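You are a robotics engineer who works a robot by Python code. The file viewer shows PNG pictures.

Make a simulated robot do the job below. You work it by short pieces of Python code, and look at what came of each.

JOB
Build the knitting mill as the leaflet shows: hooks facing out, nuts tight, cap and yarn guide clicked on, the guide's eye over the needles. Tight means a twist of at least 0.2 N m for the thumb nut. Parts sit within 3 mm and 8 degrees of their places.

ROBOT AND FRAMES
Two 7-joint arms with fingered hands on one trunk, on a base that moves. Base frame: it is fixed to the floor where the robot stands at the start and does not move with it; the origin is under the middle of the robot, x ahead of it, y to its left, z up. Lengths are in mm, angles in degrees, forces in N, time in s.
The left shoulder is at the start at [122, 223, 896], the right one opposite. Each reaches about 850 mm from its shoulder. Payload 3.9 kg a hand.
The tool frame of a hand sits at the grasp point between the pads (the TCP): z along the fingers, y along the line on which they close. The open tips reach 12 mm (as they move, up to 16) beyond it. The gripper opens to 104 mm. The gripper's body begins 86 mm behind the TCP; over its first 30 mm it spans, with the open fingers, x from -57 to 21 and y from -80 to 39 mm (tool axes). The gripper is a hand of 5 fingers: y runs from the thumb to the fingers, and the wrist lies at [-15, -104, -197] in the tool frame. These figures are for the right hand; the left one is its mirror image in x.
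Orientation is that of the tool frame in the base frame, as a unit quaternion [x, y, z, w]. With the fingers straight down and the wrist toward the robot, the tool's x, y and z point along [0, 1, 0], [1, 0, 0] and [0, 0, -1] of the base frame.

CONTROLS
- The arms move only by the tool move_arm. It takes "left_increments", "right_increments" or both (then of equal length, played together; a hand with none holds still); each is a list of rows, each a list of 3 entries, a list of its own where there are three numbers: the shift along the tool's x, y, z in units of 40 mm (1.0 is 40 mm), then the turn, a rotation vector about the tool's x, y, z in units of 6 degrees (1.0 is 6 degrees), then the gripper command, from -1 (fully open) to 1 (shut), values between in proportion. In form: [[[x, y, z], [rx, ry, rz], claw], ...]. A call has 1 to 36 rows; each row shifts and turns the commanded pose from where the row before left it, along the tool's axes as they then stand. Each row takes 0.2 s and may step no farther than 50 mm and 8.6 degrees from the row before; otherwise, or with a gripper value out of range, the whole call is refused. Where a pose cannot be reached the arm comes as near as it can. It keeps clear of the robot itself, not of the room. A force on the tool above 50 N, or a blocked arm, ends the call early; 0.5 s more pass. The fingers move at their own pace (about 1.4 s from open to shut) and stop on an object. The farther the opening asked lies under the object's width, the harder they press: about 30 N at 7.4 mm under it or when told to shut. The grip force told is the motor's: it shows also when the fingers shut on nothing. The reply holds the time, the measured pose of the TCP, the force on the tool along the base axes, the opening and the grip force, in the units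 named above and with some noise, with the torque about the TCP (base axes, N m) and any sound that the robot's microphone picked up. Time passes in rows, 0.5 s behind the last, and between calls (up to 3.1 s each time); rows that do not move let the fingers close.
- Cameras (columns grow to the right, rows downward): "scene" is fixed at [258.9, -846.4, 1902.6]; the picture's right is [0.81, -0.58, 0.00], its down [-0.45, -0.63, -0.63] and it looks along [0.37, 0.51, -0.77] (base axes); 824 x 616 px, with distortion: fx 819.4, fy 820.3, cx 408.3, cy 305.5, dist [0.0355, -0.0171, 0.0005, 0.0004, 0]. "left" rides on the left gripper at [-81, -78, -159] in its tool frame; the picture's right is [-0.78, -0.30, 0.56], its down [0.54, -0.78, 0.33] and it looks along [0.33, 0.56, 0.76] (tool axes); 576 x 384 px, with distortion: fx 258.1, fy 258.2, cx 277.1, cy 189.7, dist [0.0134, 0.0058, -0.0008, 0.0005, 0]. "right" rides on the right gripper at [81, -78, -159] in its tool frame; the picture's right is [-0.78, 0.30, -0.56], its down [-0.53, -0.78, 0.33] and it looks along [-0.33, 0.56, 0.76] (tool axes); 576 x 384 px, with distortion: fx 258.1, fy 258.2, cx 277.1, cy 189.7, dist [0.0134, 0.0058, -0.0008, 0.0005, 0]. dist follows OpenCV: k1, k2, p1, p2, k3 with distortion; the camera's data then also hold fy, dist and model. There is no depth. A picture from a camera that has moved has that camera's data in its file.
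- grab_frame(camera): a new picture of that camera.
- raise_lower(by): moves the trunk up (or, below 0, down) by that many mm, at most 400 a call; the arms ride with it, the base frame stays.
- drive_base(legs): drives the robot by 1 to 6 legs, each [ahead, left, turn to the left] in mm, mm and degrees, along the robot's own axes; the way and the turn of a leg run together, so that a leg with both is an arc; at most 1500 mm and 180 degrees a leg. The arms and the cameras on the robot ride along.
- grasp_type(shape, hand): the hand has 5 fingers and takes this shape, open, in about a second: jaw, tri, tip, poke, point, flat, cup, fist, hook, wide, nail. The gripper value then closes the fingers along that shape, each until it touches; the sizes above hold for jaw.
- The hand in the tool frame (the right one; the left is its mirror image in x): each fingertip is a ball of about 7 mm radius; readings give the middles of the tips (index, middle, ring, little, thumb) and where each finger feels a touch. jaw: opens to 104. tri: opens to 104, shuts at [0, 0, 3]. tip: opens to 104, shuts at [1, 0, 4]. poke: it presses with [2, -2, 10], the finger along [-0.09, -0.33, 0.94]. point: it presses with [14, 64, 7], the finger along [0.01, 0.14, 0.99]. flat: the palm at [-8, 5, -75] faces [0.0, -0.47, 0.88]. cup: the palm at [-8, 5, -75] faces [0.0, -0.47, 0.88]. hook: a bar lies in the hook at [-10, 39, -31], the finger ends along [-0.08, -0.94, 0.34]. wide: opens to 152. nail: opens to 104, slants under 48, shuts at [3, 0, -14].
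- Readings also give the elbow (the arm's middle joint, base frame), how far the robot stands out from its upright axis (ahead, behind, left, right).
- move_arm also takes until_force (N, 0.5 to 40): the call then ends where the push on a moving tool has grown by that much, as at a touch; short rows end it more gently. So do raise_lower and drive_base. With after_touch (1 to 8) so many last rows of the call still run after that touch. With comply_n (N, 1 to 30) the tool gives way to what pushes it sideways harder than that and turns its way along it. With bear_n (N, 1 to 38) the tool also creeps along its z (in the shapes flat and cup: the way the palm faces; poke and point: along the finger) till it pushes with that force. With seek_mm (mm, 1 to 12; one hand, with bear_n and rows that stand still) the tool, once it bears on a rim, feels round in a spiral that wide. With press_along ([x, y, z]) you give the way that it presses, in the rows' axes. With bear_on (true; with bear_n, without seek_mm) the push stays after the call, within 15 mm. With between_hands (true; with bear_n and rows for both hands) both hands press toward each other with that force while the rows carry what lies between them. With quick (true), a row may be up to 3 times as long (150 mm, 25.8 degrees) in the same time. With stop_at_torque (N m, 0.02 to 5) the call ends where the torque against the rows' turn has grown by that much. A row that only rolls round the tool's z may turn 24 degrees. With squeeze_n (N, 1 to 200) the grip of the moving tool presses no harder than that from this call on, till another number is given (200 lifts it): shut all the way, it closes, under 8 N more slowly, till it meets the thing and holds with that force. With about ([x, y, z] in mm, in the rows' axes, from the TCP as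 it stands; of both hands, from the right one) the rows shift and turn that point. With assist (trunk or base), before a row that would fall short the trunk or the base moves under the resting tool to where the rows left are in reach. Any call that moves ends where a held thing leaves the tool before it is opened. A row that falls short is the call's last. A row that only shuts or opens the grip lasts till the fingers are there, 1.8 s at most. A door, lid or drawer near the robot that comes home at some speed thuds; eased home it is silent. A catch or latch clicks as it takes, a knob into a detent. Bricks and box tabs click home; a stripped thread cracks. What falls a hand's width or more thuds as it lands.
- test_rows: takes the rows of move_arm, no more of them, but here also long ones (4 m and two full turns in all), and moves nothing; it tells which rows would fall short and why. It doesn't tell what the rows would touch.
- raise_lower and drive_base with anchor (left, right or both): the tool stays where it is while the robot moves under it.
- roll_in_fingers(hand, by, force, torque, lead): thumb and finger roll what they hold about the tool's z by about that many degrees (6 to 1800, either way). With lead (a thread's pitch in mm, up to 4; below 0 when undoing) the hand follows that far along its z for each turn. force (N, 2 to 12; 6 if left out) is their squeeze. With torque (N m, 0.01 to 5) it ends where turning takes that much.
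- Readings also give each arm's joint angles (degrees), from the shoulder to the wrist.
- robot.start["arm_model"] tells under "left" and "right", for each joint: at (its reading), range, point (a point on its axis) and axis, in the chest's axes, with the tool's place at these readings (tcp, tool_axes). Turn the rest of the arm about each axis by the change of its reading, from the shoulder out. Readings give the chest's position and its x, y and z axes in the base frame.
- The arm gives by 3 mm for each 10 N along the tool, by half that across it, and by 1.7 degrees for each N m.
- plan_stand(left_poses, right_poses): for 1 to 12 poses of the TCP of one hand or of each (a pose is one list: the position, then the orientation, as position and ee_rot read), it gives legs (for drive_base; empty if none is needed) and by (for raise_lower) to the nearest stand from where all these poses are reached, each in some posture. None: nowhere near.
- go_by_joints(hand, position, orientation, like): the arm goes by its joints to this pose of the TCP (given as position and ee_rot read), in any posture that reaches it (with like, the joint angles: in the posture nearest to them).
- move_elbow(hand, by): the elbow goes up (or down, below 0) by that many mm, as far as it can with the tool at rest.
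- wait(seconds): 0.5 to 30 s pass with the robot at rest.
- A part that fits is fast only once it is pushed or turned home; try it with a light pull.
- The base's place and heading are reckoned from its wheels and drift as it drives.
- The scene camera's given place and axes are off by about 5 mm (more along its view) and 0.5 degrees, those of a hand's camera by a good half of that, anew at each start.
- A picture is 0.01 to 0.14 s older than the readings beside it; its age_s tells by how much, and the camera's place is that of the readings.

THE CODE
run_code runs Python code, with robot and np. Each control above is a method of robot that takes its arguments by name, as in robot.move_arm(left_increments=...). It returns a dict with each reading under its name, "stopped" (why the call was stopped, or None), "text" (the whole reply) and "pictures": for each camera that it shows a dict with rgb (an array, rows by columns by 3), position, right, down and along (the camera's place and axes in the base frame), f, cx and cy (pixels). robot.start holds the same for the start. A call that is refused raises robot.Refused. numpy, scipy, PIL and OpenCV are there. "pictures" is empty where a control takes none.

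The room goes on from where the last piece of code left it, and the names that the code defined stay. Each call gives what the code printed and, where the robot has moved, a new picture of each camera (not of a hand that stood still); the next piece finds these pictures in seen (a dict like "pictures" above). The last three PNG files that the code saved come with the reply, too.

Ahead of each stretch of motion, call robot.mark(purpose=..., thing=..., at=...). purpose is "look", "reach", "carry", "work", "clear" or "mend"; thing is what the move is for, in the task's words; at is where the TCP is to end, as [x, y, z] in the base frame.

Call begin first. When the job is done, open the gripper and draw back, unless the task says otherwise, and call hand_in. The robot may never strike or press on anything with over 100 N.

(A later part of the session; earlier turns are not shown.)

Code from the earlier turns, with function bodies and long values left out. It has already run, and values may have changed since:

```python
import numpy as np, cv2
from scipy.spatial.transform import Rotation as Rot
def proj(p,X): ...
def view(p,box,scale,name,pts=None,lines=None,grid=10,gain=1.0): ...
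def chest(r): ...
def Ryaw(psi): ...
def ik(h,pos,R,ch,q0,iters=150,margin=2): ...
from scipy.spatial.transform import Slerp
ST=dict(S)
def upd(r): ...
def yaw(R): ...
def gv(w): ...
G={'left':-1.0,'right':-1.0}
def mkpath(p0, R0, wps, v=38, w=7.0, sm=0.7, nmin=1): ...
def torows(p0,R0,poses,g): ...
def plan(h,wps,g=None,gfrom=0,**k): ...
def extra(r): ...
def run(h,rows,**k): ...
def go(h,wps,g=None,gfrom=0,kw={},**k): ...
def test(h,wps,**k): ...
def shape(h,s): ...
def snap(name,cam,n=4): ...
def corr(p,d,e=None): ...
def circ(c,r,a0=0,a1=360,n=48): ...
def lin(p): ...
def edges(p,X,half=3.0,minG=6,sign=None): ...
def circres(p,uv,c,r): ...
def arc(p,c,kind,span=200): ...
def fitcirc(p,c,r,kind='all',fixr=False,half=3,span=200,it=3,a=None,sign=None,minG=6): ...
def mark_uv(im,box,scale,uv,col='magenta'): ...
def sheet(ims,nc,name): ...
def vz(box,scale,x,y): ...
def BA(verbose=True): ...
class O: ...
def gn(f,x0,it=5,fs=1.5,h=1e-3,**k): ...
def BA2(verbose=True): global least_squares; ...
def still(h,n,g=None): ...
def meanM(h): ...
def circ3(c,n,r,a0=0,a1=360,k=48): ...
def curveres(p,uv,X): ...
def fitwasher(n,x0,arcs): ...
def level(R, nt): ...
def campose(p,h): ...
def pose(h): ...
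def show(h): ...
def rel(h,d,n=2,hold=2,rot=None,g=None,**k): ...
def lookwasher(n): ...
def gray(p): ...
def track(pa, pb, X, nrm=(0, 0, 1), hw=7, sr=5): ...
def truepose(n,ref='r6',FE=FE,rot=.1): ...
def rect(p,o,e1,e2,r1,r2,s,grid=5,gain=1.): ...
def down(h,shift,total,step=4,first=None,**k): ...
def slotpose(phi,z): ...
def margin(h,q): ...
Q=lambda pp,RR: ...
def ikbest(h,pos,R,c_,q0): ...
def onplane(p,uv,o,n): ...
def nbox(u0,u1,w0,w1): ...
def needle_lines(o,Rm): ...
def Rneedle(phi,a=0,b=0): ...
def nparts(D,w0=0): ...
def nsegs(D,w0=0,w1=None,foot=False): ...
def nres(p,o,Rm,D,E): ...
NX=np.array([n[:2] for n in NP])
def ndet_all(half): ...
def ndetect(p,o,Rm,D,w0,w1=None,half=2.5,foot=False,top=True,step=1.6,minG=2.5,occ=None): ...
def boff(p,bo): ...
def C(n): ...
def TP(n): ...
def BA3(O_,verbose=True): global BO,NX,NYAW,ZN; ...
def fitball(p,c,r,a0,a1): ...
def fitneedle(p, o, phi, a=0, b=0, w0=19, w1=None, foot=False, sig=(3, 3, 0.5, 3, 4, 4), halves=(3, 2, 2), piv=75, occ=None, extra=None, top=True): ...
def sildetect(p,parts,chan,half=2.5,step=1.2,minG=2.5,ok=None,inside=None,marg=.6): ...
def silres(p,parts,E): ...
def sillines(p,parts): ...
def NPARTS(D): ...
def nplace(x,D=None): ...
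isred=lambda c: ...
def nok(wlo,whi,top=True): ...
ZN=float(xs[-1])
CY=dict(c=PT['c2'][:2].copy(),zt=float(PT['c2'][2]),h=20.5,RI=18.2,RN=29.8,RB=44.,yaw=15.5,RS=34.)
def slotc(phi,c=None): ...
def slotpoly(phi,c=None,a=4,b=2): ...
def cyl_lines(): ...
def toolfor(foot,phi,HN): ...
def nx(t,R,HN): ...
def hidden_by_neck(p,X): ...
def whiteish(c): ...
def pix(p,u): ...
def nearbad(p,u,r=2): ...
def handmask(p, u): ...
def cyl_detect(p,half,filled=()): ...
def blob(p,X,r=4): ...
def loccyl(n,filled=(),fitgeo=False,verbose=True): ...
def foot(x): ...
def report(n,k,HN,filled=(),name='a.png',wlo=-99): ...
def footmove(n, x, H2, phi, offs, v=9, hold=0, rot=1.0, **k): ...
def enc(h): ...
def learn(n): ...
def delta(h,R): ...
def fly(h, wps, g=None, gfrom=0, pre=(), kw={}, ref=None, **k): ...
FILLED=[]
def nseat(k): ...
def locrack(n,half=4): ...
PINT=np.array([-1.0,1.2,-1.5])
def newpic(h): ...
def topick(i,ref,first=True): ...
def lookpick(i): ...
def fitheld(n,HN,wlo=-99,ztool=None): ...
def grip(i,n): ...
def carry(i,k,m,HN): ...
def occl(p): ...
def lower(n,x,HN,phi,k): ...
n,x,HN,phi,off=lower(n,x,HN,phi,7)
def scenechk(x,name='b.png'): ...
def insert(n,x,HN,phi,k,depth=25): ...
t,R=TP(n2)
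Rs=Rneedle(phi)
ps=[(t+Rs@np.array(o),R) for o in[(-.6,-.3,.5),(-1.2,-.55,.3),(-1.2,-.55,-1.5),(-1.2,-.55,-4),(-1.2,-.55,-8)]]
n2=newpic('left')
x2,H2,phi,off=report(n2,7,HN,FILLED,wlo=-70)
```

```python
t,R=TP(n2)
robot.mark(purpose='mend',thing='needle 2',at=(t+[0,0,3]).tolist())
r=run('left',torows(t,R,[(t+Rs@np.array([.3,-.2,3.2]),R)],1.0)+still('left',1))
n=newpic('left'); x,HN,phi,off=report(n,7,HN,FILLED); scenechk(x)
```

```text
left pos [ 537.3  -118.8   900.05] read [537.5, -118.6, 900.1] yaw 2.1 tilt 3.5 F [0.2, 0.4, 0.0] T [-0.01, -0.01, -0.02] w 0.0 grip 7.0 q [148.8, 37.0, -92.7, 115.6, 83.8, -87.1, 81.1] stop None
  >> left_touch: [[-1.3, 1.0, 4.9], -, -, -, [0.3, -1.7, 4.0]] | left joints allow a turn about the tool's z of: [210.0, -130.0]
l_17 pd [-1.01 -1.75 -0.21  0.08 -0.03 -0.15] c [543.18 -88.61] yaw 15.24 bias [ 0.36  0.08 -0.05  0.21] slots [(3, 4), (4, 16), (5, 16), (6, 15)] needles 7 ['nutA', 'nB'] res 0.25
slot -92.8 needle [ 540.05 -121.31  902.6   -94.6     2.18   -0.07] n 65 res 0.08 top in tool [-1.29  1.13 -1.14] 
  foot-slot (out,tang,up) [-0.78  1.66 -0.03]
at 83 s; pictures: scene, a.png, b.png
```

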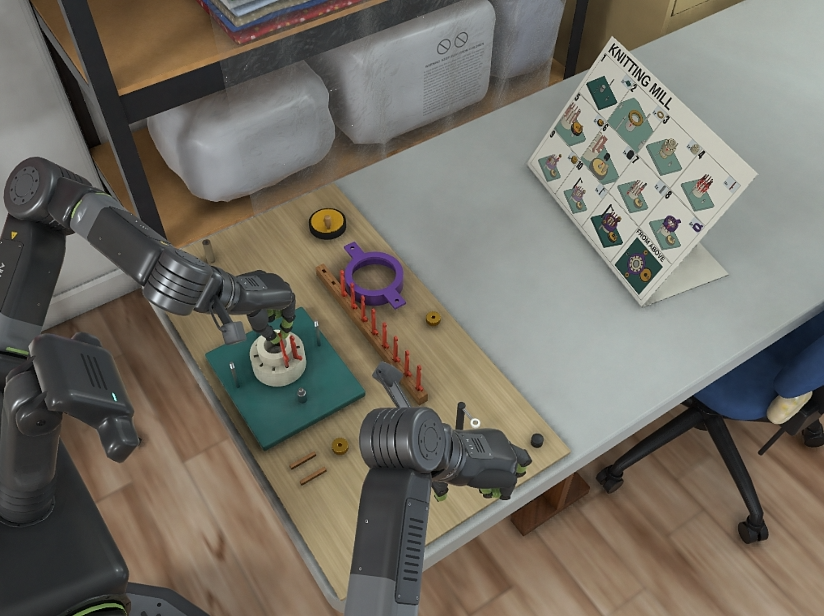

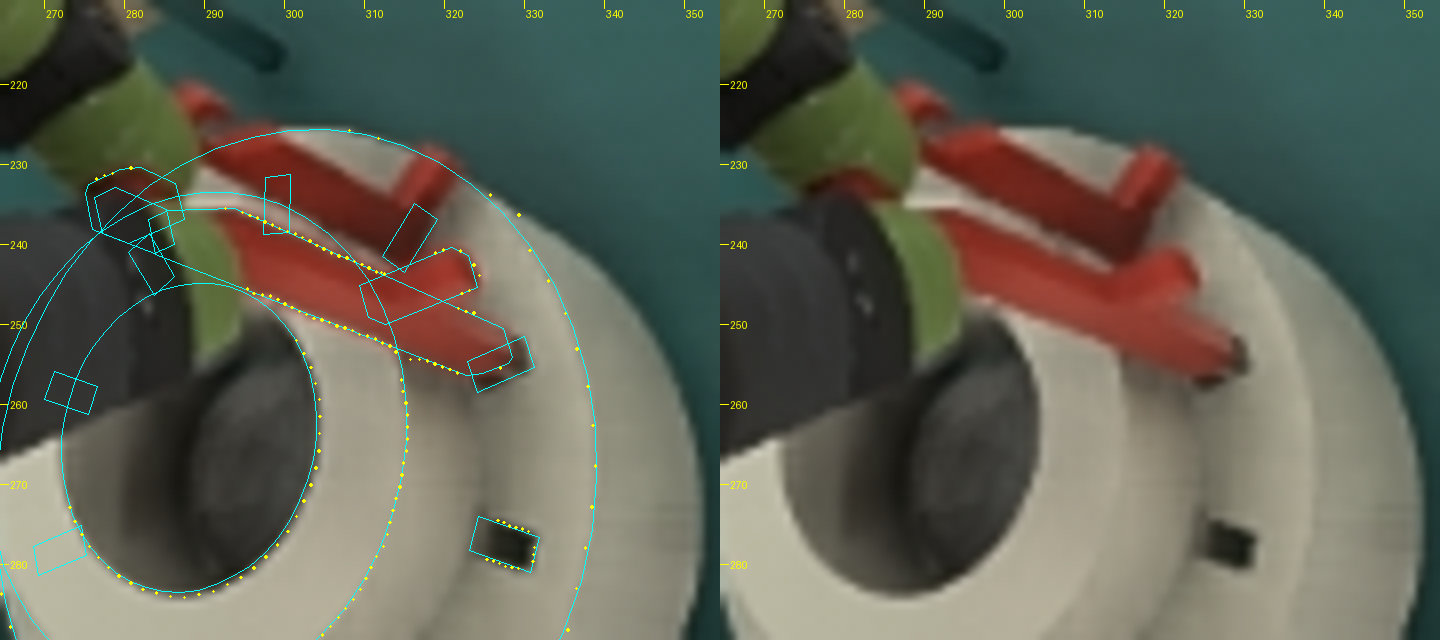

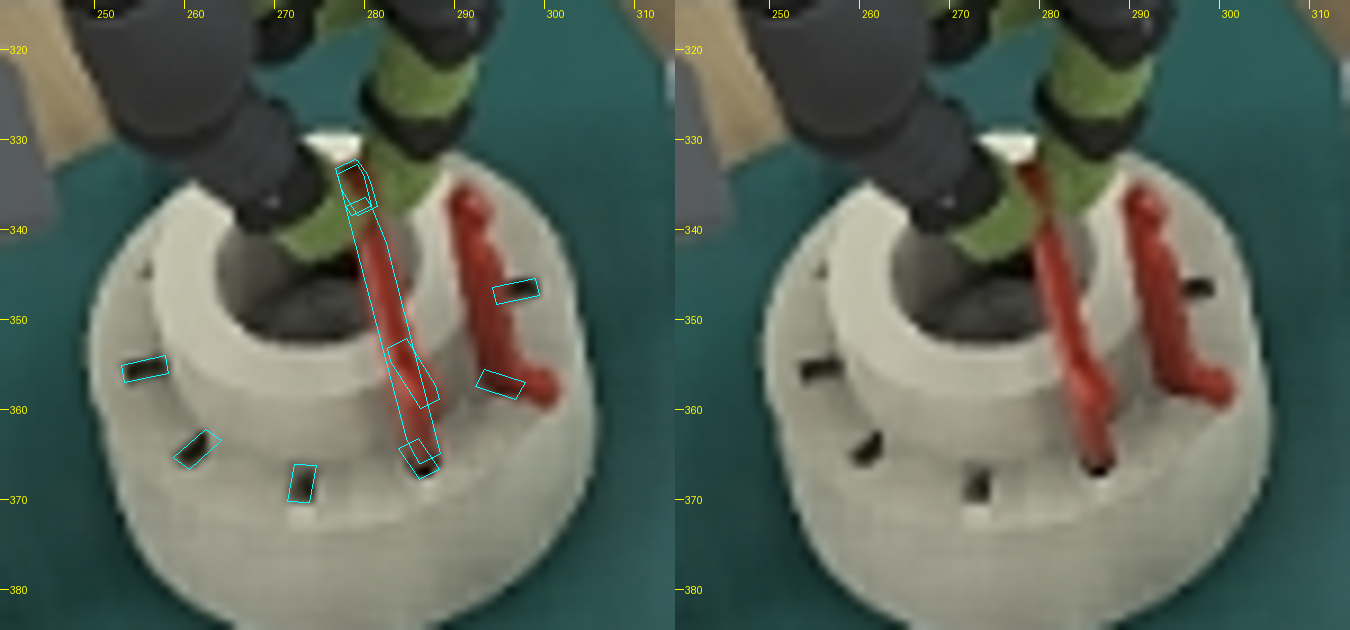

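```python
def footmove(n,x,H2,phi,offs,v=9,hold=0,rot=1.0,lean=1.3,**k):
    t,R=TP(n); Rs=Rneedle(phi); Rt=Rneedle(phi,0,lean)@H2[1].T
    Rt=Slerp([0,1],Rot.from_matrix([R,Rt]))(rot).as_matrix()
    ft=R.T@(foot(x)-t); wps=[(slotc(phi)+Rs@np.array(o[:3],float),Rt)+tuple(o[3:]) for o in offs]
    ps=mkpath(t+R@ft,R,wps,v=v,w=3.,sm=.5); ps=[(pp-RR@ft,RR) for pp,RR in ps]
    return run('left',torows(t,R,ps,G['left'])+still('left',hold),**k)
HN=(HN[0]+[0,0,-.8],HN[1]); x,HN,phi,off=report(n,7,HN,FILLED)
footmove(n,x,HN,phi,[(.2,0,2.0)],v=2,hold=1)
n=newpic('left'); x,HN,phi,off=report(n,7,HN,FILLED); scenechk(x)
```

```text
l_17 pd [-1.01 -1.75 -0.21  0.08 -0.03 -0.15] c [543.18 -88.61] yaw 15.24 bias [ 0.36  0.08 -0.05  0.21] slots [(3, 4), (4, 16), (5, 16), (6, 15)] needles 7 ['nutA', 'nB'] res 0.25
slot -92.8 needle [ 539.61 -121.68  903.37  -94.65    2.27   -0.01] n 65 res 0.08 top in tool [-1.66  0.73 -1.93] 
  foot-slot (out,tang,up) [-0.46  1.37  0.75]
left pos [ 538.57 -121.56  903.5 ] read [537.6, -121.9, 901.9] yaw 4.2 tilt 1.5 F [-0.4, 0.3, -0.2] T [-0.05, -0.01, 0.0] w 0.0 grip 7.1 q [149.2, 34.3, -93.0, 112.5, 85.8, -89.6, 81.3] stop None
  >> left_touch: [[-1.0, 2.8, 4.3], -, -, -, [-0.6, -0.9, 3.8]] | left joints allow a turn about the tool's z of: [180.0, -130.0]
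l_18 pd [-0.34 -1.17  0.5  -0.07 -0.19 -0.11] c [543.31 -88.95] yaw 15.11 bias [ 0.42  0.18 -0.06  0.2 ] slots [(3, 3), (4, 15), (5, 16), (6, 14)] needles 7 ['nutA', 'nB'] res 0.30
slot -92.9 needle [ 541.36 -124.77  905.37  -92.86   -0.23    0.61] n 69 res 0.09 top in tool [-1.36  0.98 -1.92] 
  foot-slot (out,tang,up) [ 1.17 -0.47  2.68]
at 84 s; pictures: scene, left, a.png, b.png
```

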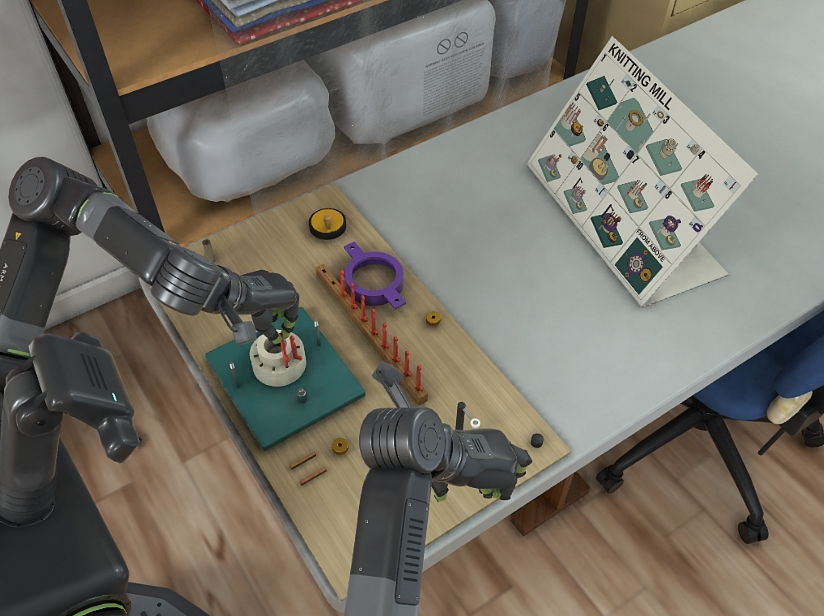

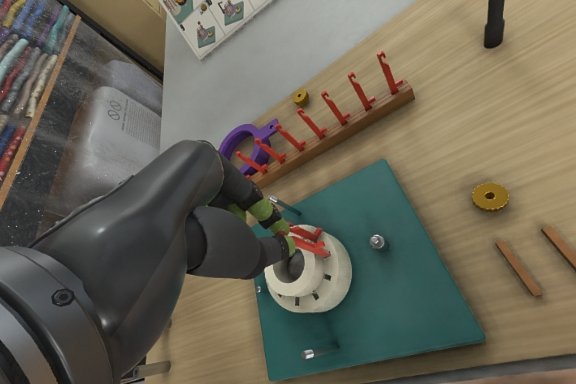

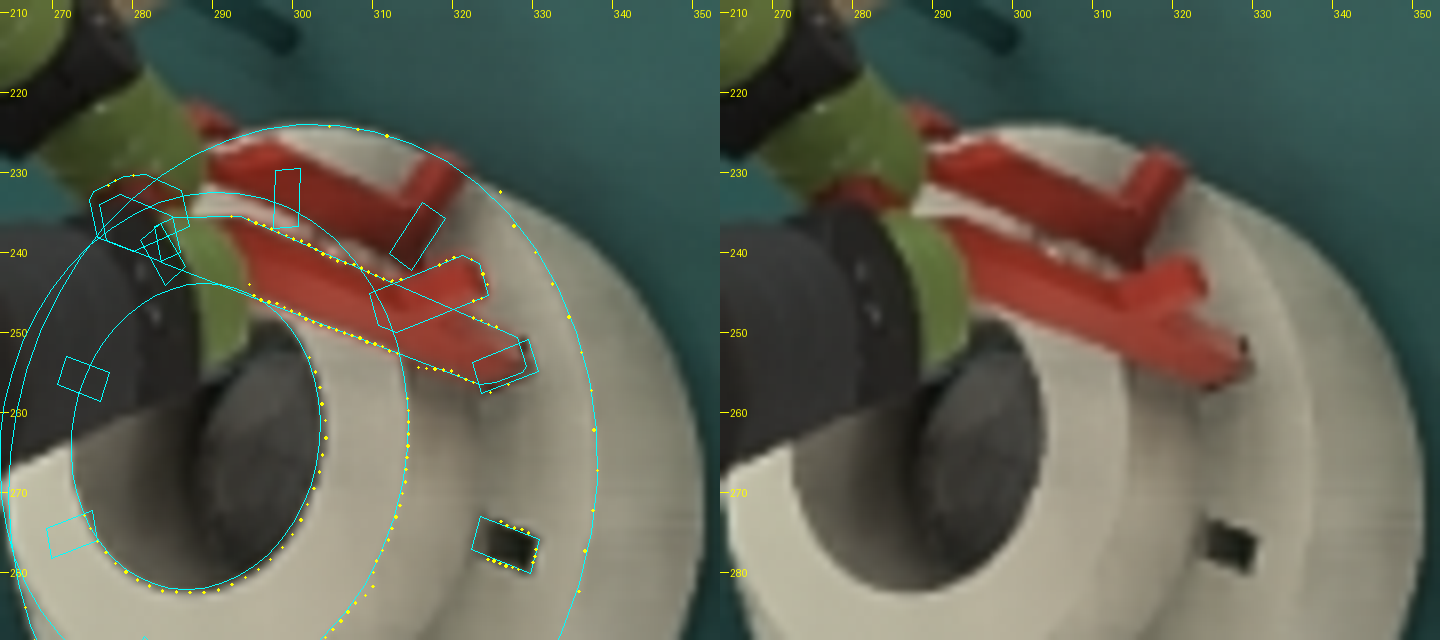

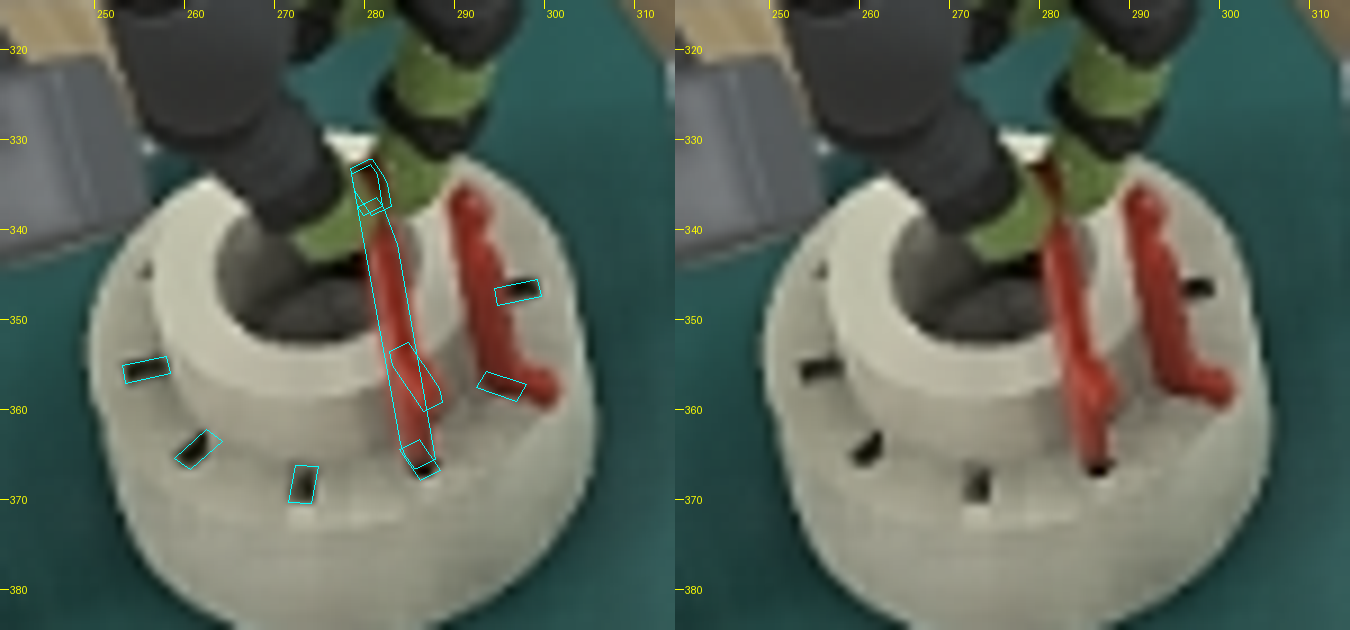

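```python
def nudge(n,phi,d,hold=1,**k):
    t,R=TP(n); Rs=Rneedle(phi); ps=[(t+Rs@np.array(o,float),R) for o in d]
    return run('left',torows(t,R,ps,G['left'])+still('left',hold),**k)
robot.mark(purpose='carry',thing='needle 2',at=(TP(n)[0]-[0,0,27]).tolist())
nudge(n,phi,[(-1.2,.2,-.8)])
n=newpic('left'); x,HN,phi,off=report(n,7,HN,FILLED); scenechk(x)
```

```text
left pos [ 538.19 -121.5   903.13] read [541.0, -121.2, 901.2] yaw 4.1 tilt 1.4 F [0.6, 0.0, -0.9] T [0.01, 0.02, 0.04] w 0.0 grip 6.8 q [149.1, 34.4, -93.1, 112.4, 85.7, -89.5, 81.1] stop None
  >> left_touch: [[-1.0, 2.3, 4.0], -, -, -, [0.0, -1.6, 4.3]] | left joints allow a turn about the tool's z of: [180.0, -130.0]
l_19 pd [-1.1  -2.44  1.11  0.03 -0.04 -0.02] c [543.33 -88.63] yaw 15.15 bias [ 0.39  0.16 -0.1   0.17] slots [(4, 16), (5, 16), (6, 15)] needles 7 ['nutA', 'nB'] res 0.25
slot -92.8 needle [ 542.27 -124.03  905.59  -93.64    0.05    1.02] n 66 res 0.10 top in tool [-1.39  0.93 -1.91] 
  foot-slot (out,tang,up) [0.11 0.8  2.92]
at 85 s; pictures: scene, a.png, b.png
```

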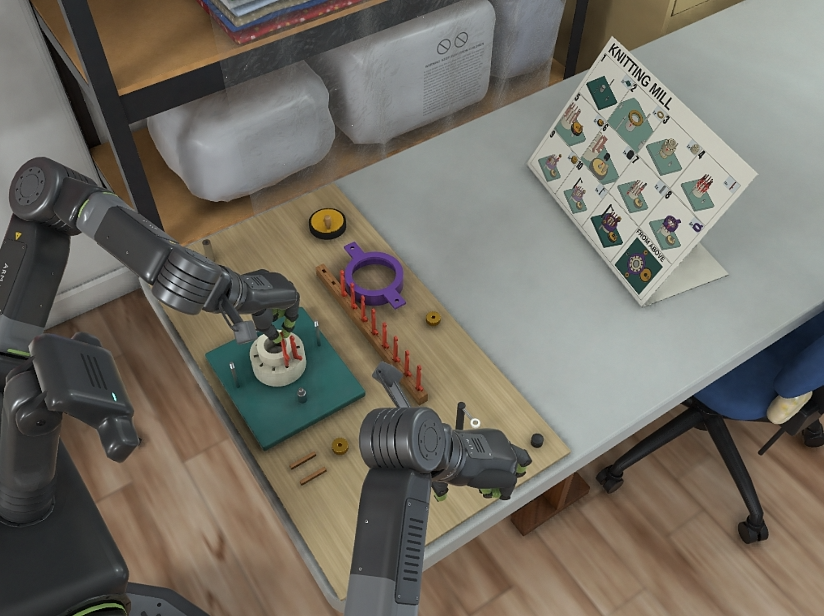

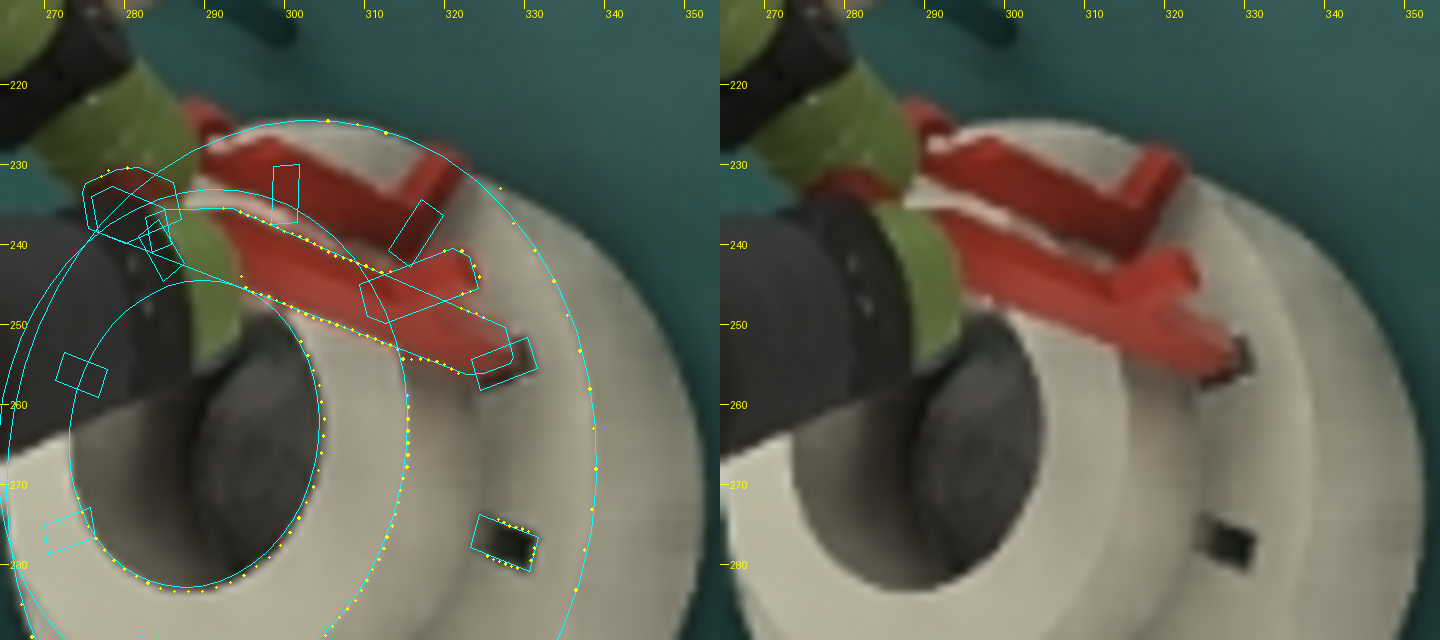

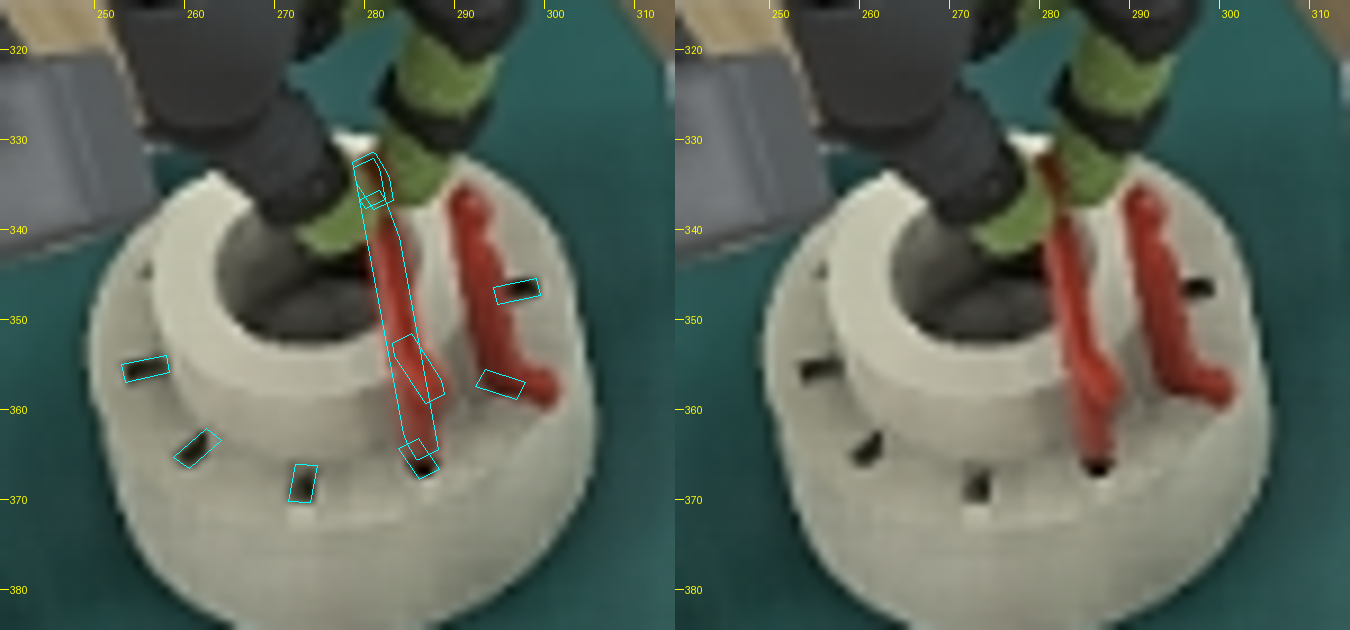

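```python
ta=TP(n)[0]
nudge(n,phi,[(-.2,-.35,-.65),(-.4,-.7,-1.3)],hold=0)
n=newpic('left'); x,HN,phi,off=report(n,7,HN,FILLED); print('hand went',Rneedle(phi).T@(TP(n)[0]-ta))
n=newpic('left'); x,HN,phi,off=report(n,7,HN,FILLED); print('hand went',Rneedle(phi).T@(TP(n)[0]-ta))
```

```text
left pos [ 537.83 -121.45  900.28] read [538.1, -120.6, 899.6] yaw 4.2 tilt 1.5 F [0.5, 0.6, -0.5] T [0.03, 0.0, 0.03] w 0.0 grip 7.0 q [148.9, 34.6, -93.1, 112.9, 85.4, -89.4, 81.5] stop None
  >> left_touch: [[-0.6, 2.2, 3.7], -, -, -, [-1.6, -2.0, 3.6]] | left joints allow a turn about the tool's z of: [180.0, -130.0]
l_20 pd [-1.8  -1.86  0.55  0.01 -0.08 -0.1 ] c [543.3  -88.85] yaw 15.05 bias [ 0.44  0.14 -0.06  0.18] slots [(3, 3), (4, 16), (5, 16), (6, 15)] needles 7 ['nutA', 'nB'] res 0.31
slot -92.9 needle [ 541.74 -123.97  903.34  -91.48   -0.41    0.73] n 74 res 0.11 top in tool [-1.94  1.28 -1.9 ] 
  foot-slot (out,tang,up) [ 0.3  -0.4   0.66]
hand went [-0.54 -0.94 -2.25]
l_21 pd [-1.84 -1.83  0.56  0.01 -0.09 -0.1 ] c [543.27 -88.85] yaw 15.05 bias [ 0.44  0.15 -0.06  0.17] slots [(3, 3), (4, 16), (5, 16), (6, 15)] needles 7 ['nutA', 'nB'] res 0.30
slot -92.9 needle [ 541.85 -123.75  903.33  -91.43   -0.5     0.55] n 72 res 0.10 top in tool [-1.75  1.43 -1.9 ] 
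  foot-slot (out,tang,up) [ 0.33 -0.38  0.65]
hand went [-0.56 -0.97 -2.26]
at 85 s; pictures: scene, a.png
```

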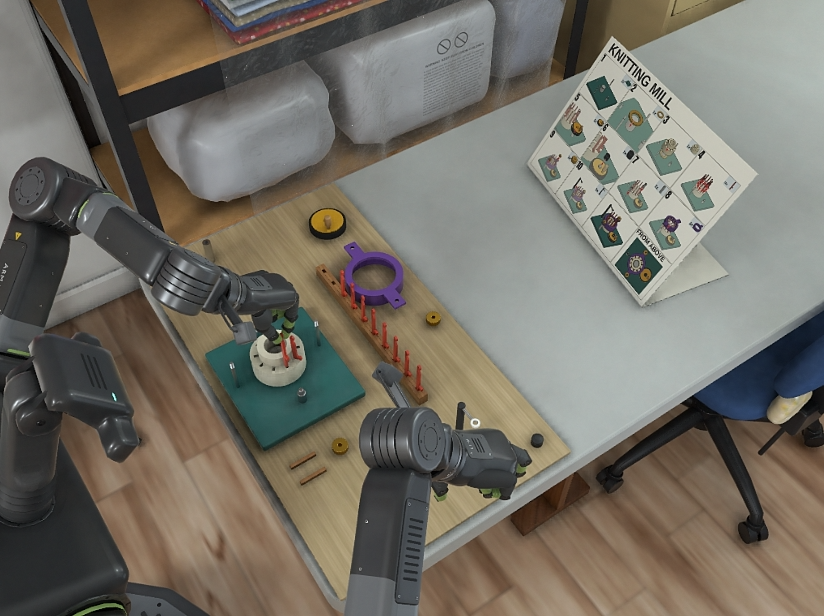

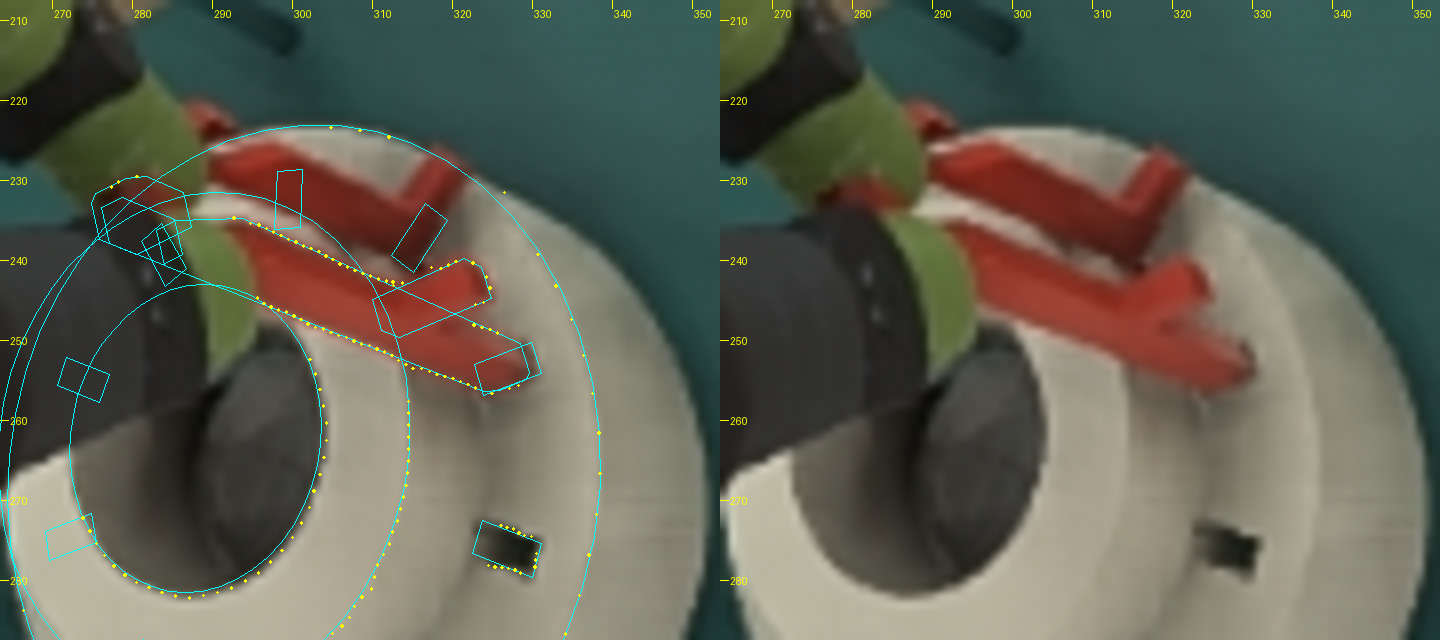

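```python
def plunge(n,phi,x,HN,k,dl=(0,0),depth=25,f=2.5):
    up=(foot(x)-slotc(phi))[2]; zs=[-(up+1.5),-(up+5)]; zs+=list(np.linspace(zs[-1],-(up+depth),6)[1:])
    r=nudge(n,phi,[(dl[0],dl[1],z) for z in zs],hold=0,until_force=f)
    n2=newpic('left'); x2,H2,phi,off=report(n2,k,HN,FILLED,wlo=-99 if r['stopped'] else -57); return n2,x2,off,r
n2,x2,off,r=plunge(n,phi,x,HN,7,(-.2,.15)); scenechk(x2)
```

```text
left pos [ 536.93 -119.46  875.83] read [537.3, -119.5, 873.7] yaw 4.1 tilt 1.5 F [1.1, 0.2, 0.8] T [0.01, 0.0, 0.01] w 0.0 grip 7.0 q [146.6, 35.2, -94.3, 115.8, 82.6, -88.3, 84.1] stop None
  >> left_touch: [[-1.5, 1.6, 4.7], -, -, -, [-1.1, -2.4, 3.7]] | left joints allow a turn about the tool's z of: [210.0, -130.0]
l_22 pd [-0.1  -3.18  0.93  0.06 -0.08 -0.05] c [543.3  -88.75] yaw 15.14 bias [ 0.53  0.13 -0.06  0.14] slots [(4, 15), (5, 14), (6, 15)] needles 7 ['nutA', 'nB'] res 0.25
slot -92.9 needle [ 541.55 -123.51  878.03  -91.2     0.34    1.25] n 52 res 0.11 top in tool [-1.69  1.31 -1.9 ] 
  foot-slot (out,tang,up) [ -0.86   0.43 -24.64]
at 87 s; pictures: scene, left, a.png, b.png
```

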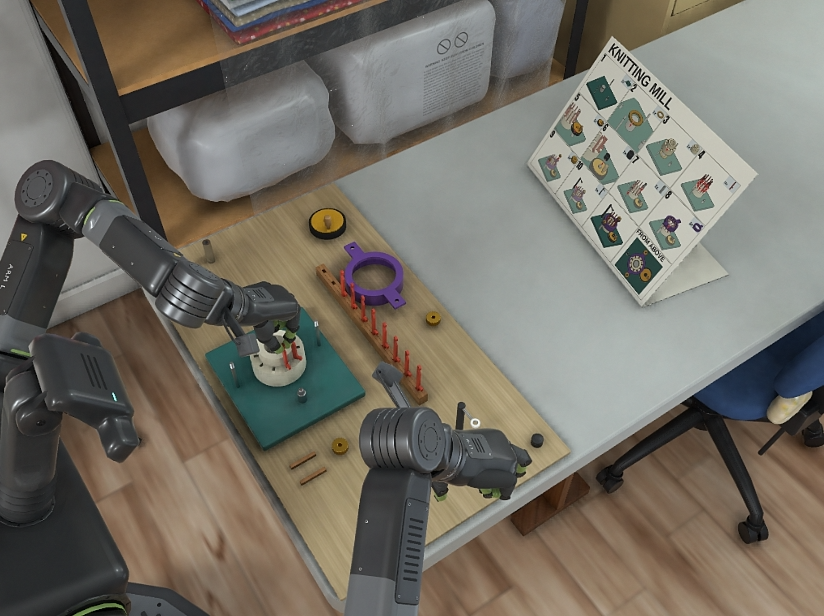

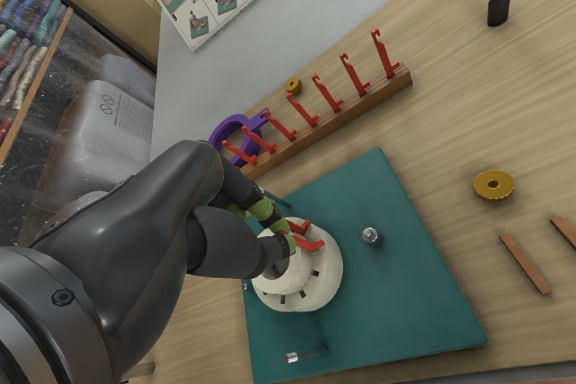

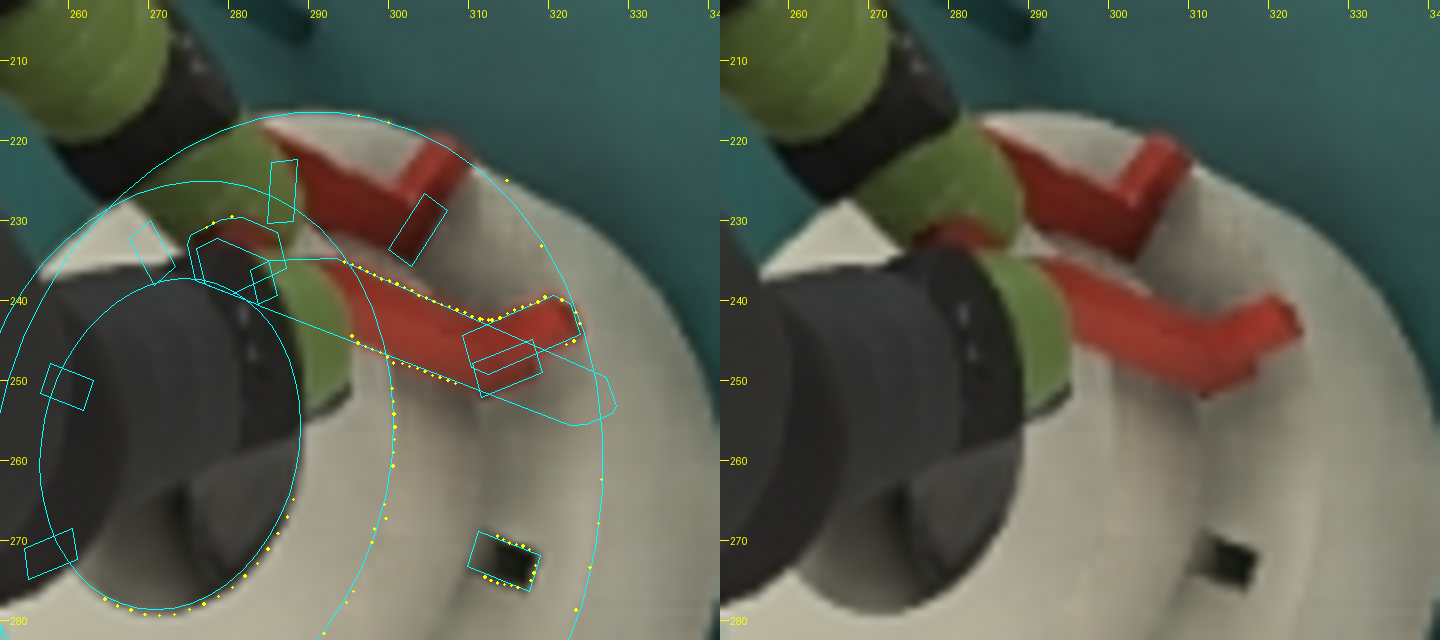

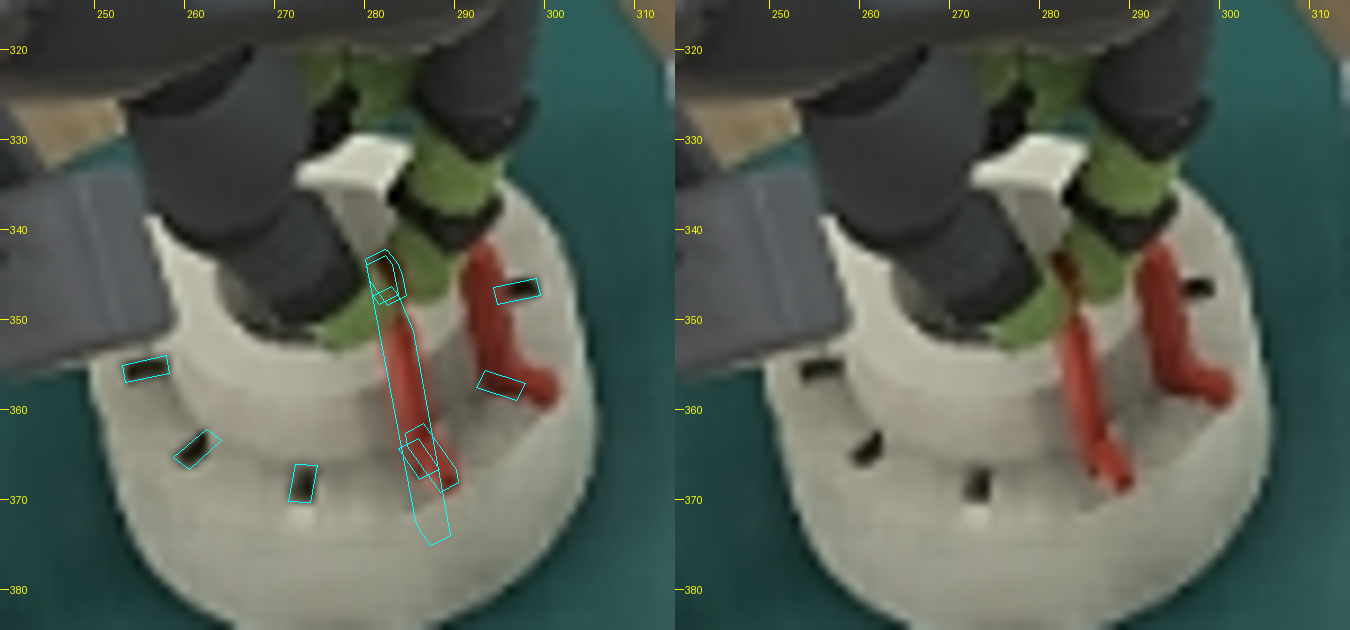

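```python
FILLED.append(7)
n=topick(2,n2)
snap('sc9','scene',6); ps=C('sc9'); view(ps,(240,305,330,395),8,'b.png',lines=sum([sillines(ps,nplace(nseat(k))) for k in FILLED],[]))
t,R=TP(n); e=R.T@(np.r_[NX[2],ZN]-t)-PINT
if np.abs(e).max()<4.5:
    m,HN=grip(2,n)
    if ST['left_finger_force']>3: n,x,HN,phi,off=carry(2,6,m,HN)
```

```text
left pos [ 536.84 -119.54  876.09] read [537.2, -119.6, 874.0] yaw 4.1 tilt 1.5 F [0.6, -1.4, -0.3] T [0.0, 0.0, -0.02] w 11.0 grip 0.2 q [146.6, 35.2, -94.3, 115.8, 82.6, -88.3, 84.1] stop None
  >> left_mean force: [0.14, 0.16, 0.0] | right_mean force: [-0.11, 0.22, -0.23] | left joints allow a turn about the tool's z of: [210.0, -130.0]
left pos [709.72 -22.31 840.87] read [709.0, -23.2, 838.7] yaw -2.4 tilt 0.0 F [0.6, 0.1, 0.6] T [0.03, 0.02, 0.0] w 18.1 grip 0.1 q [133.8, 37.9, -96.9, 82.4, 79.8, -70.5, 44.8] stop None
  >> left joints allow a turn about the tool's z of: [90.0, -100.0]
l_23 pd [-0.63  0.56  0.22 -0.54  0.14  0.37] needles [(2, 50), (3, 45), (4, 58), (5, 57), (6, 66), (7, 95)] ['nutA'] 16 res 0.41
needle top in tool [-1.09 -0.04 -2.88] [-0.4, 14.9, 4.4] [0.6, -16.3, 3.3]
left pos [707.83 -21.89 842.08] read [707.3, -21.6, 839.3] yaw -2.4 tilt 0.2 F [-0.1, -0.3, -0.2] T [-0.01, -0.01, 0.02] w 1.5 grip 7.1 q [133.9, 38.1, -96.8, 82.5, 79.9, -70.7, 44.8] stop None
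  >> left_mean force: [0.27, 0.22, 0.25] | left_touch: [[-1.1, 3.3, 4.3], -, -, -, [0.4, -0.4, 3.2]] | right_mean force: [-0.35, 0.09, -0.14] | left joints allow a turn about the tool's z of: [90.0, -100.0]
l_24 pd [-0.46  0.16  0.83 -0.66  0.14  0.3 ] needles [(3, 46), (4, 57), (5, 55), (6, 66), (7, 94)] ['nutA'] 15 res 0.38
top in tool after the pinch [-1.13  0.91 -1.99] [-0.3, 7.0, 3.7] [0.4, -6.8, 2.9]
left pos [ 515.87 -114.72  924.65] read [514.3, -115.1, 924.0] yaw -36.9 tilt 2.5 F [-0.4, 0.9, 0.5] T [-0.03, 0.01, 0.02] w 0.8 grip 6.7 q [143.3, 46.8, -83.0, 113.0, 98.8, -74.4, 35.1] stop None
  >> left_touch: [[-1.4, 2.3, 3.6], -, -, -, [-0.8, -1.4, 3.0]] | left joints allow a turn about the tool's z of: [140.0, -170.0]
l_25 pd [-2.39 -0.77 -1.27  0.15 -0.07 -0.09] c [542.64 -87.96] yaw 15.13 bias [ 0.24  0.02 -0.    0.19] slots [(2, 3), (3, 13), (4, 14), (5, 12), (6, 9)] needles 4 ['nB'] res 0.22
slot -128.9 needle [ 517.49 -117.59  929.08 -128.45   -2.16    0.22] n 51 res 0.07 top in tool [-1.68  2.05 -1.99] 
  foot-slot (out,tang,up) [ 4.75 -4.17 26.45]
at 97 s; pictures: scene, left, b.png, a.png
```

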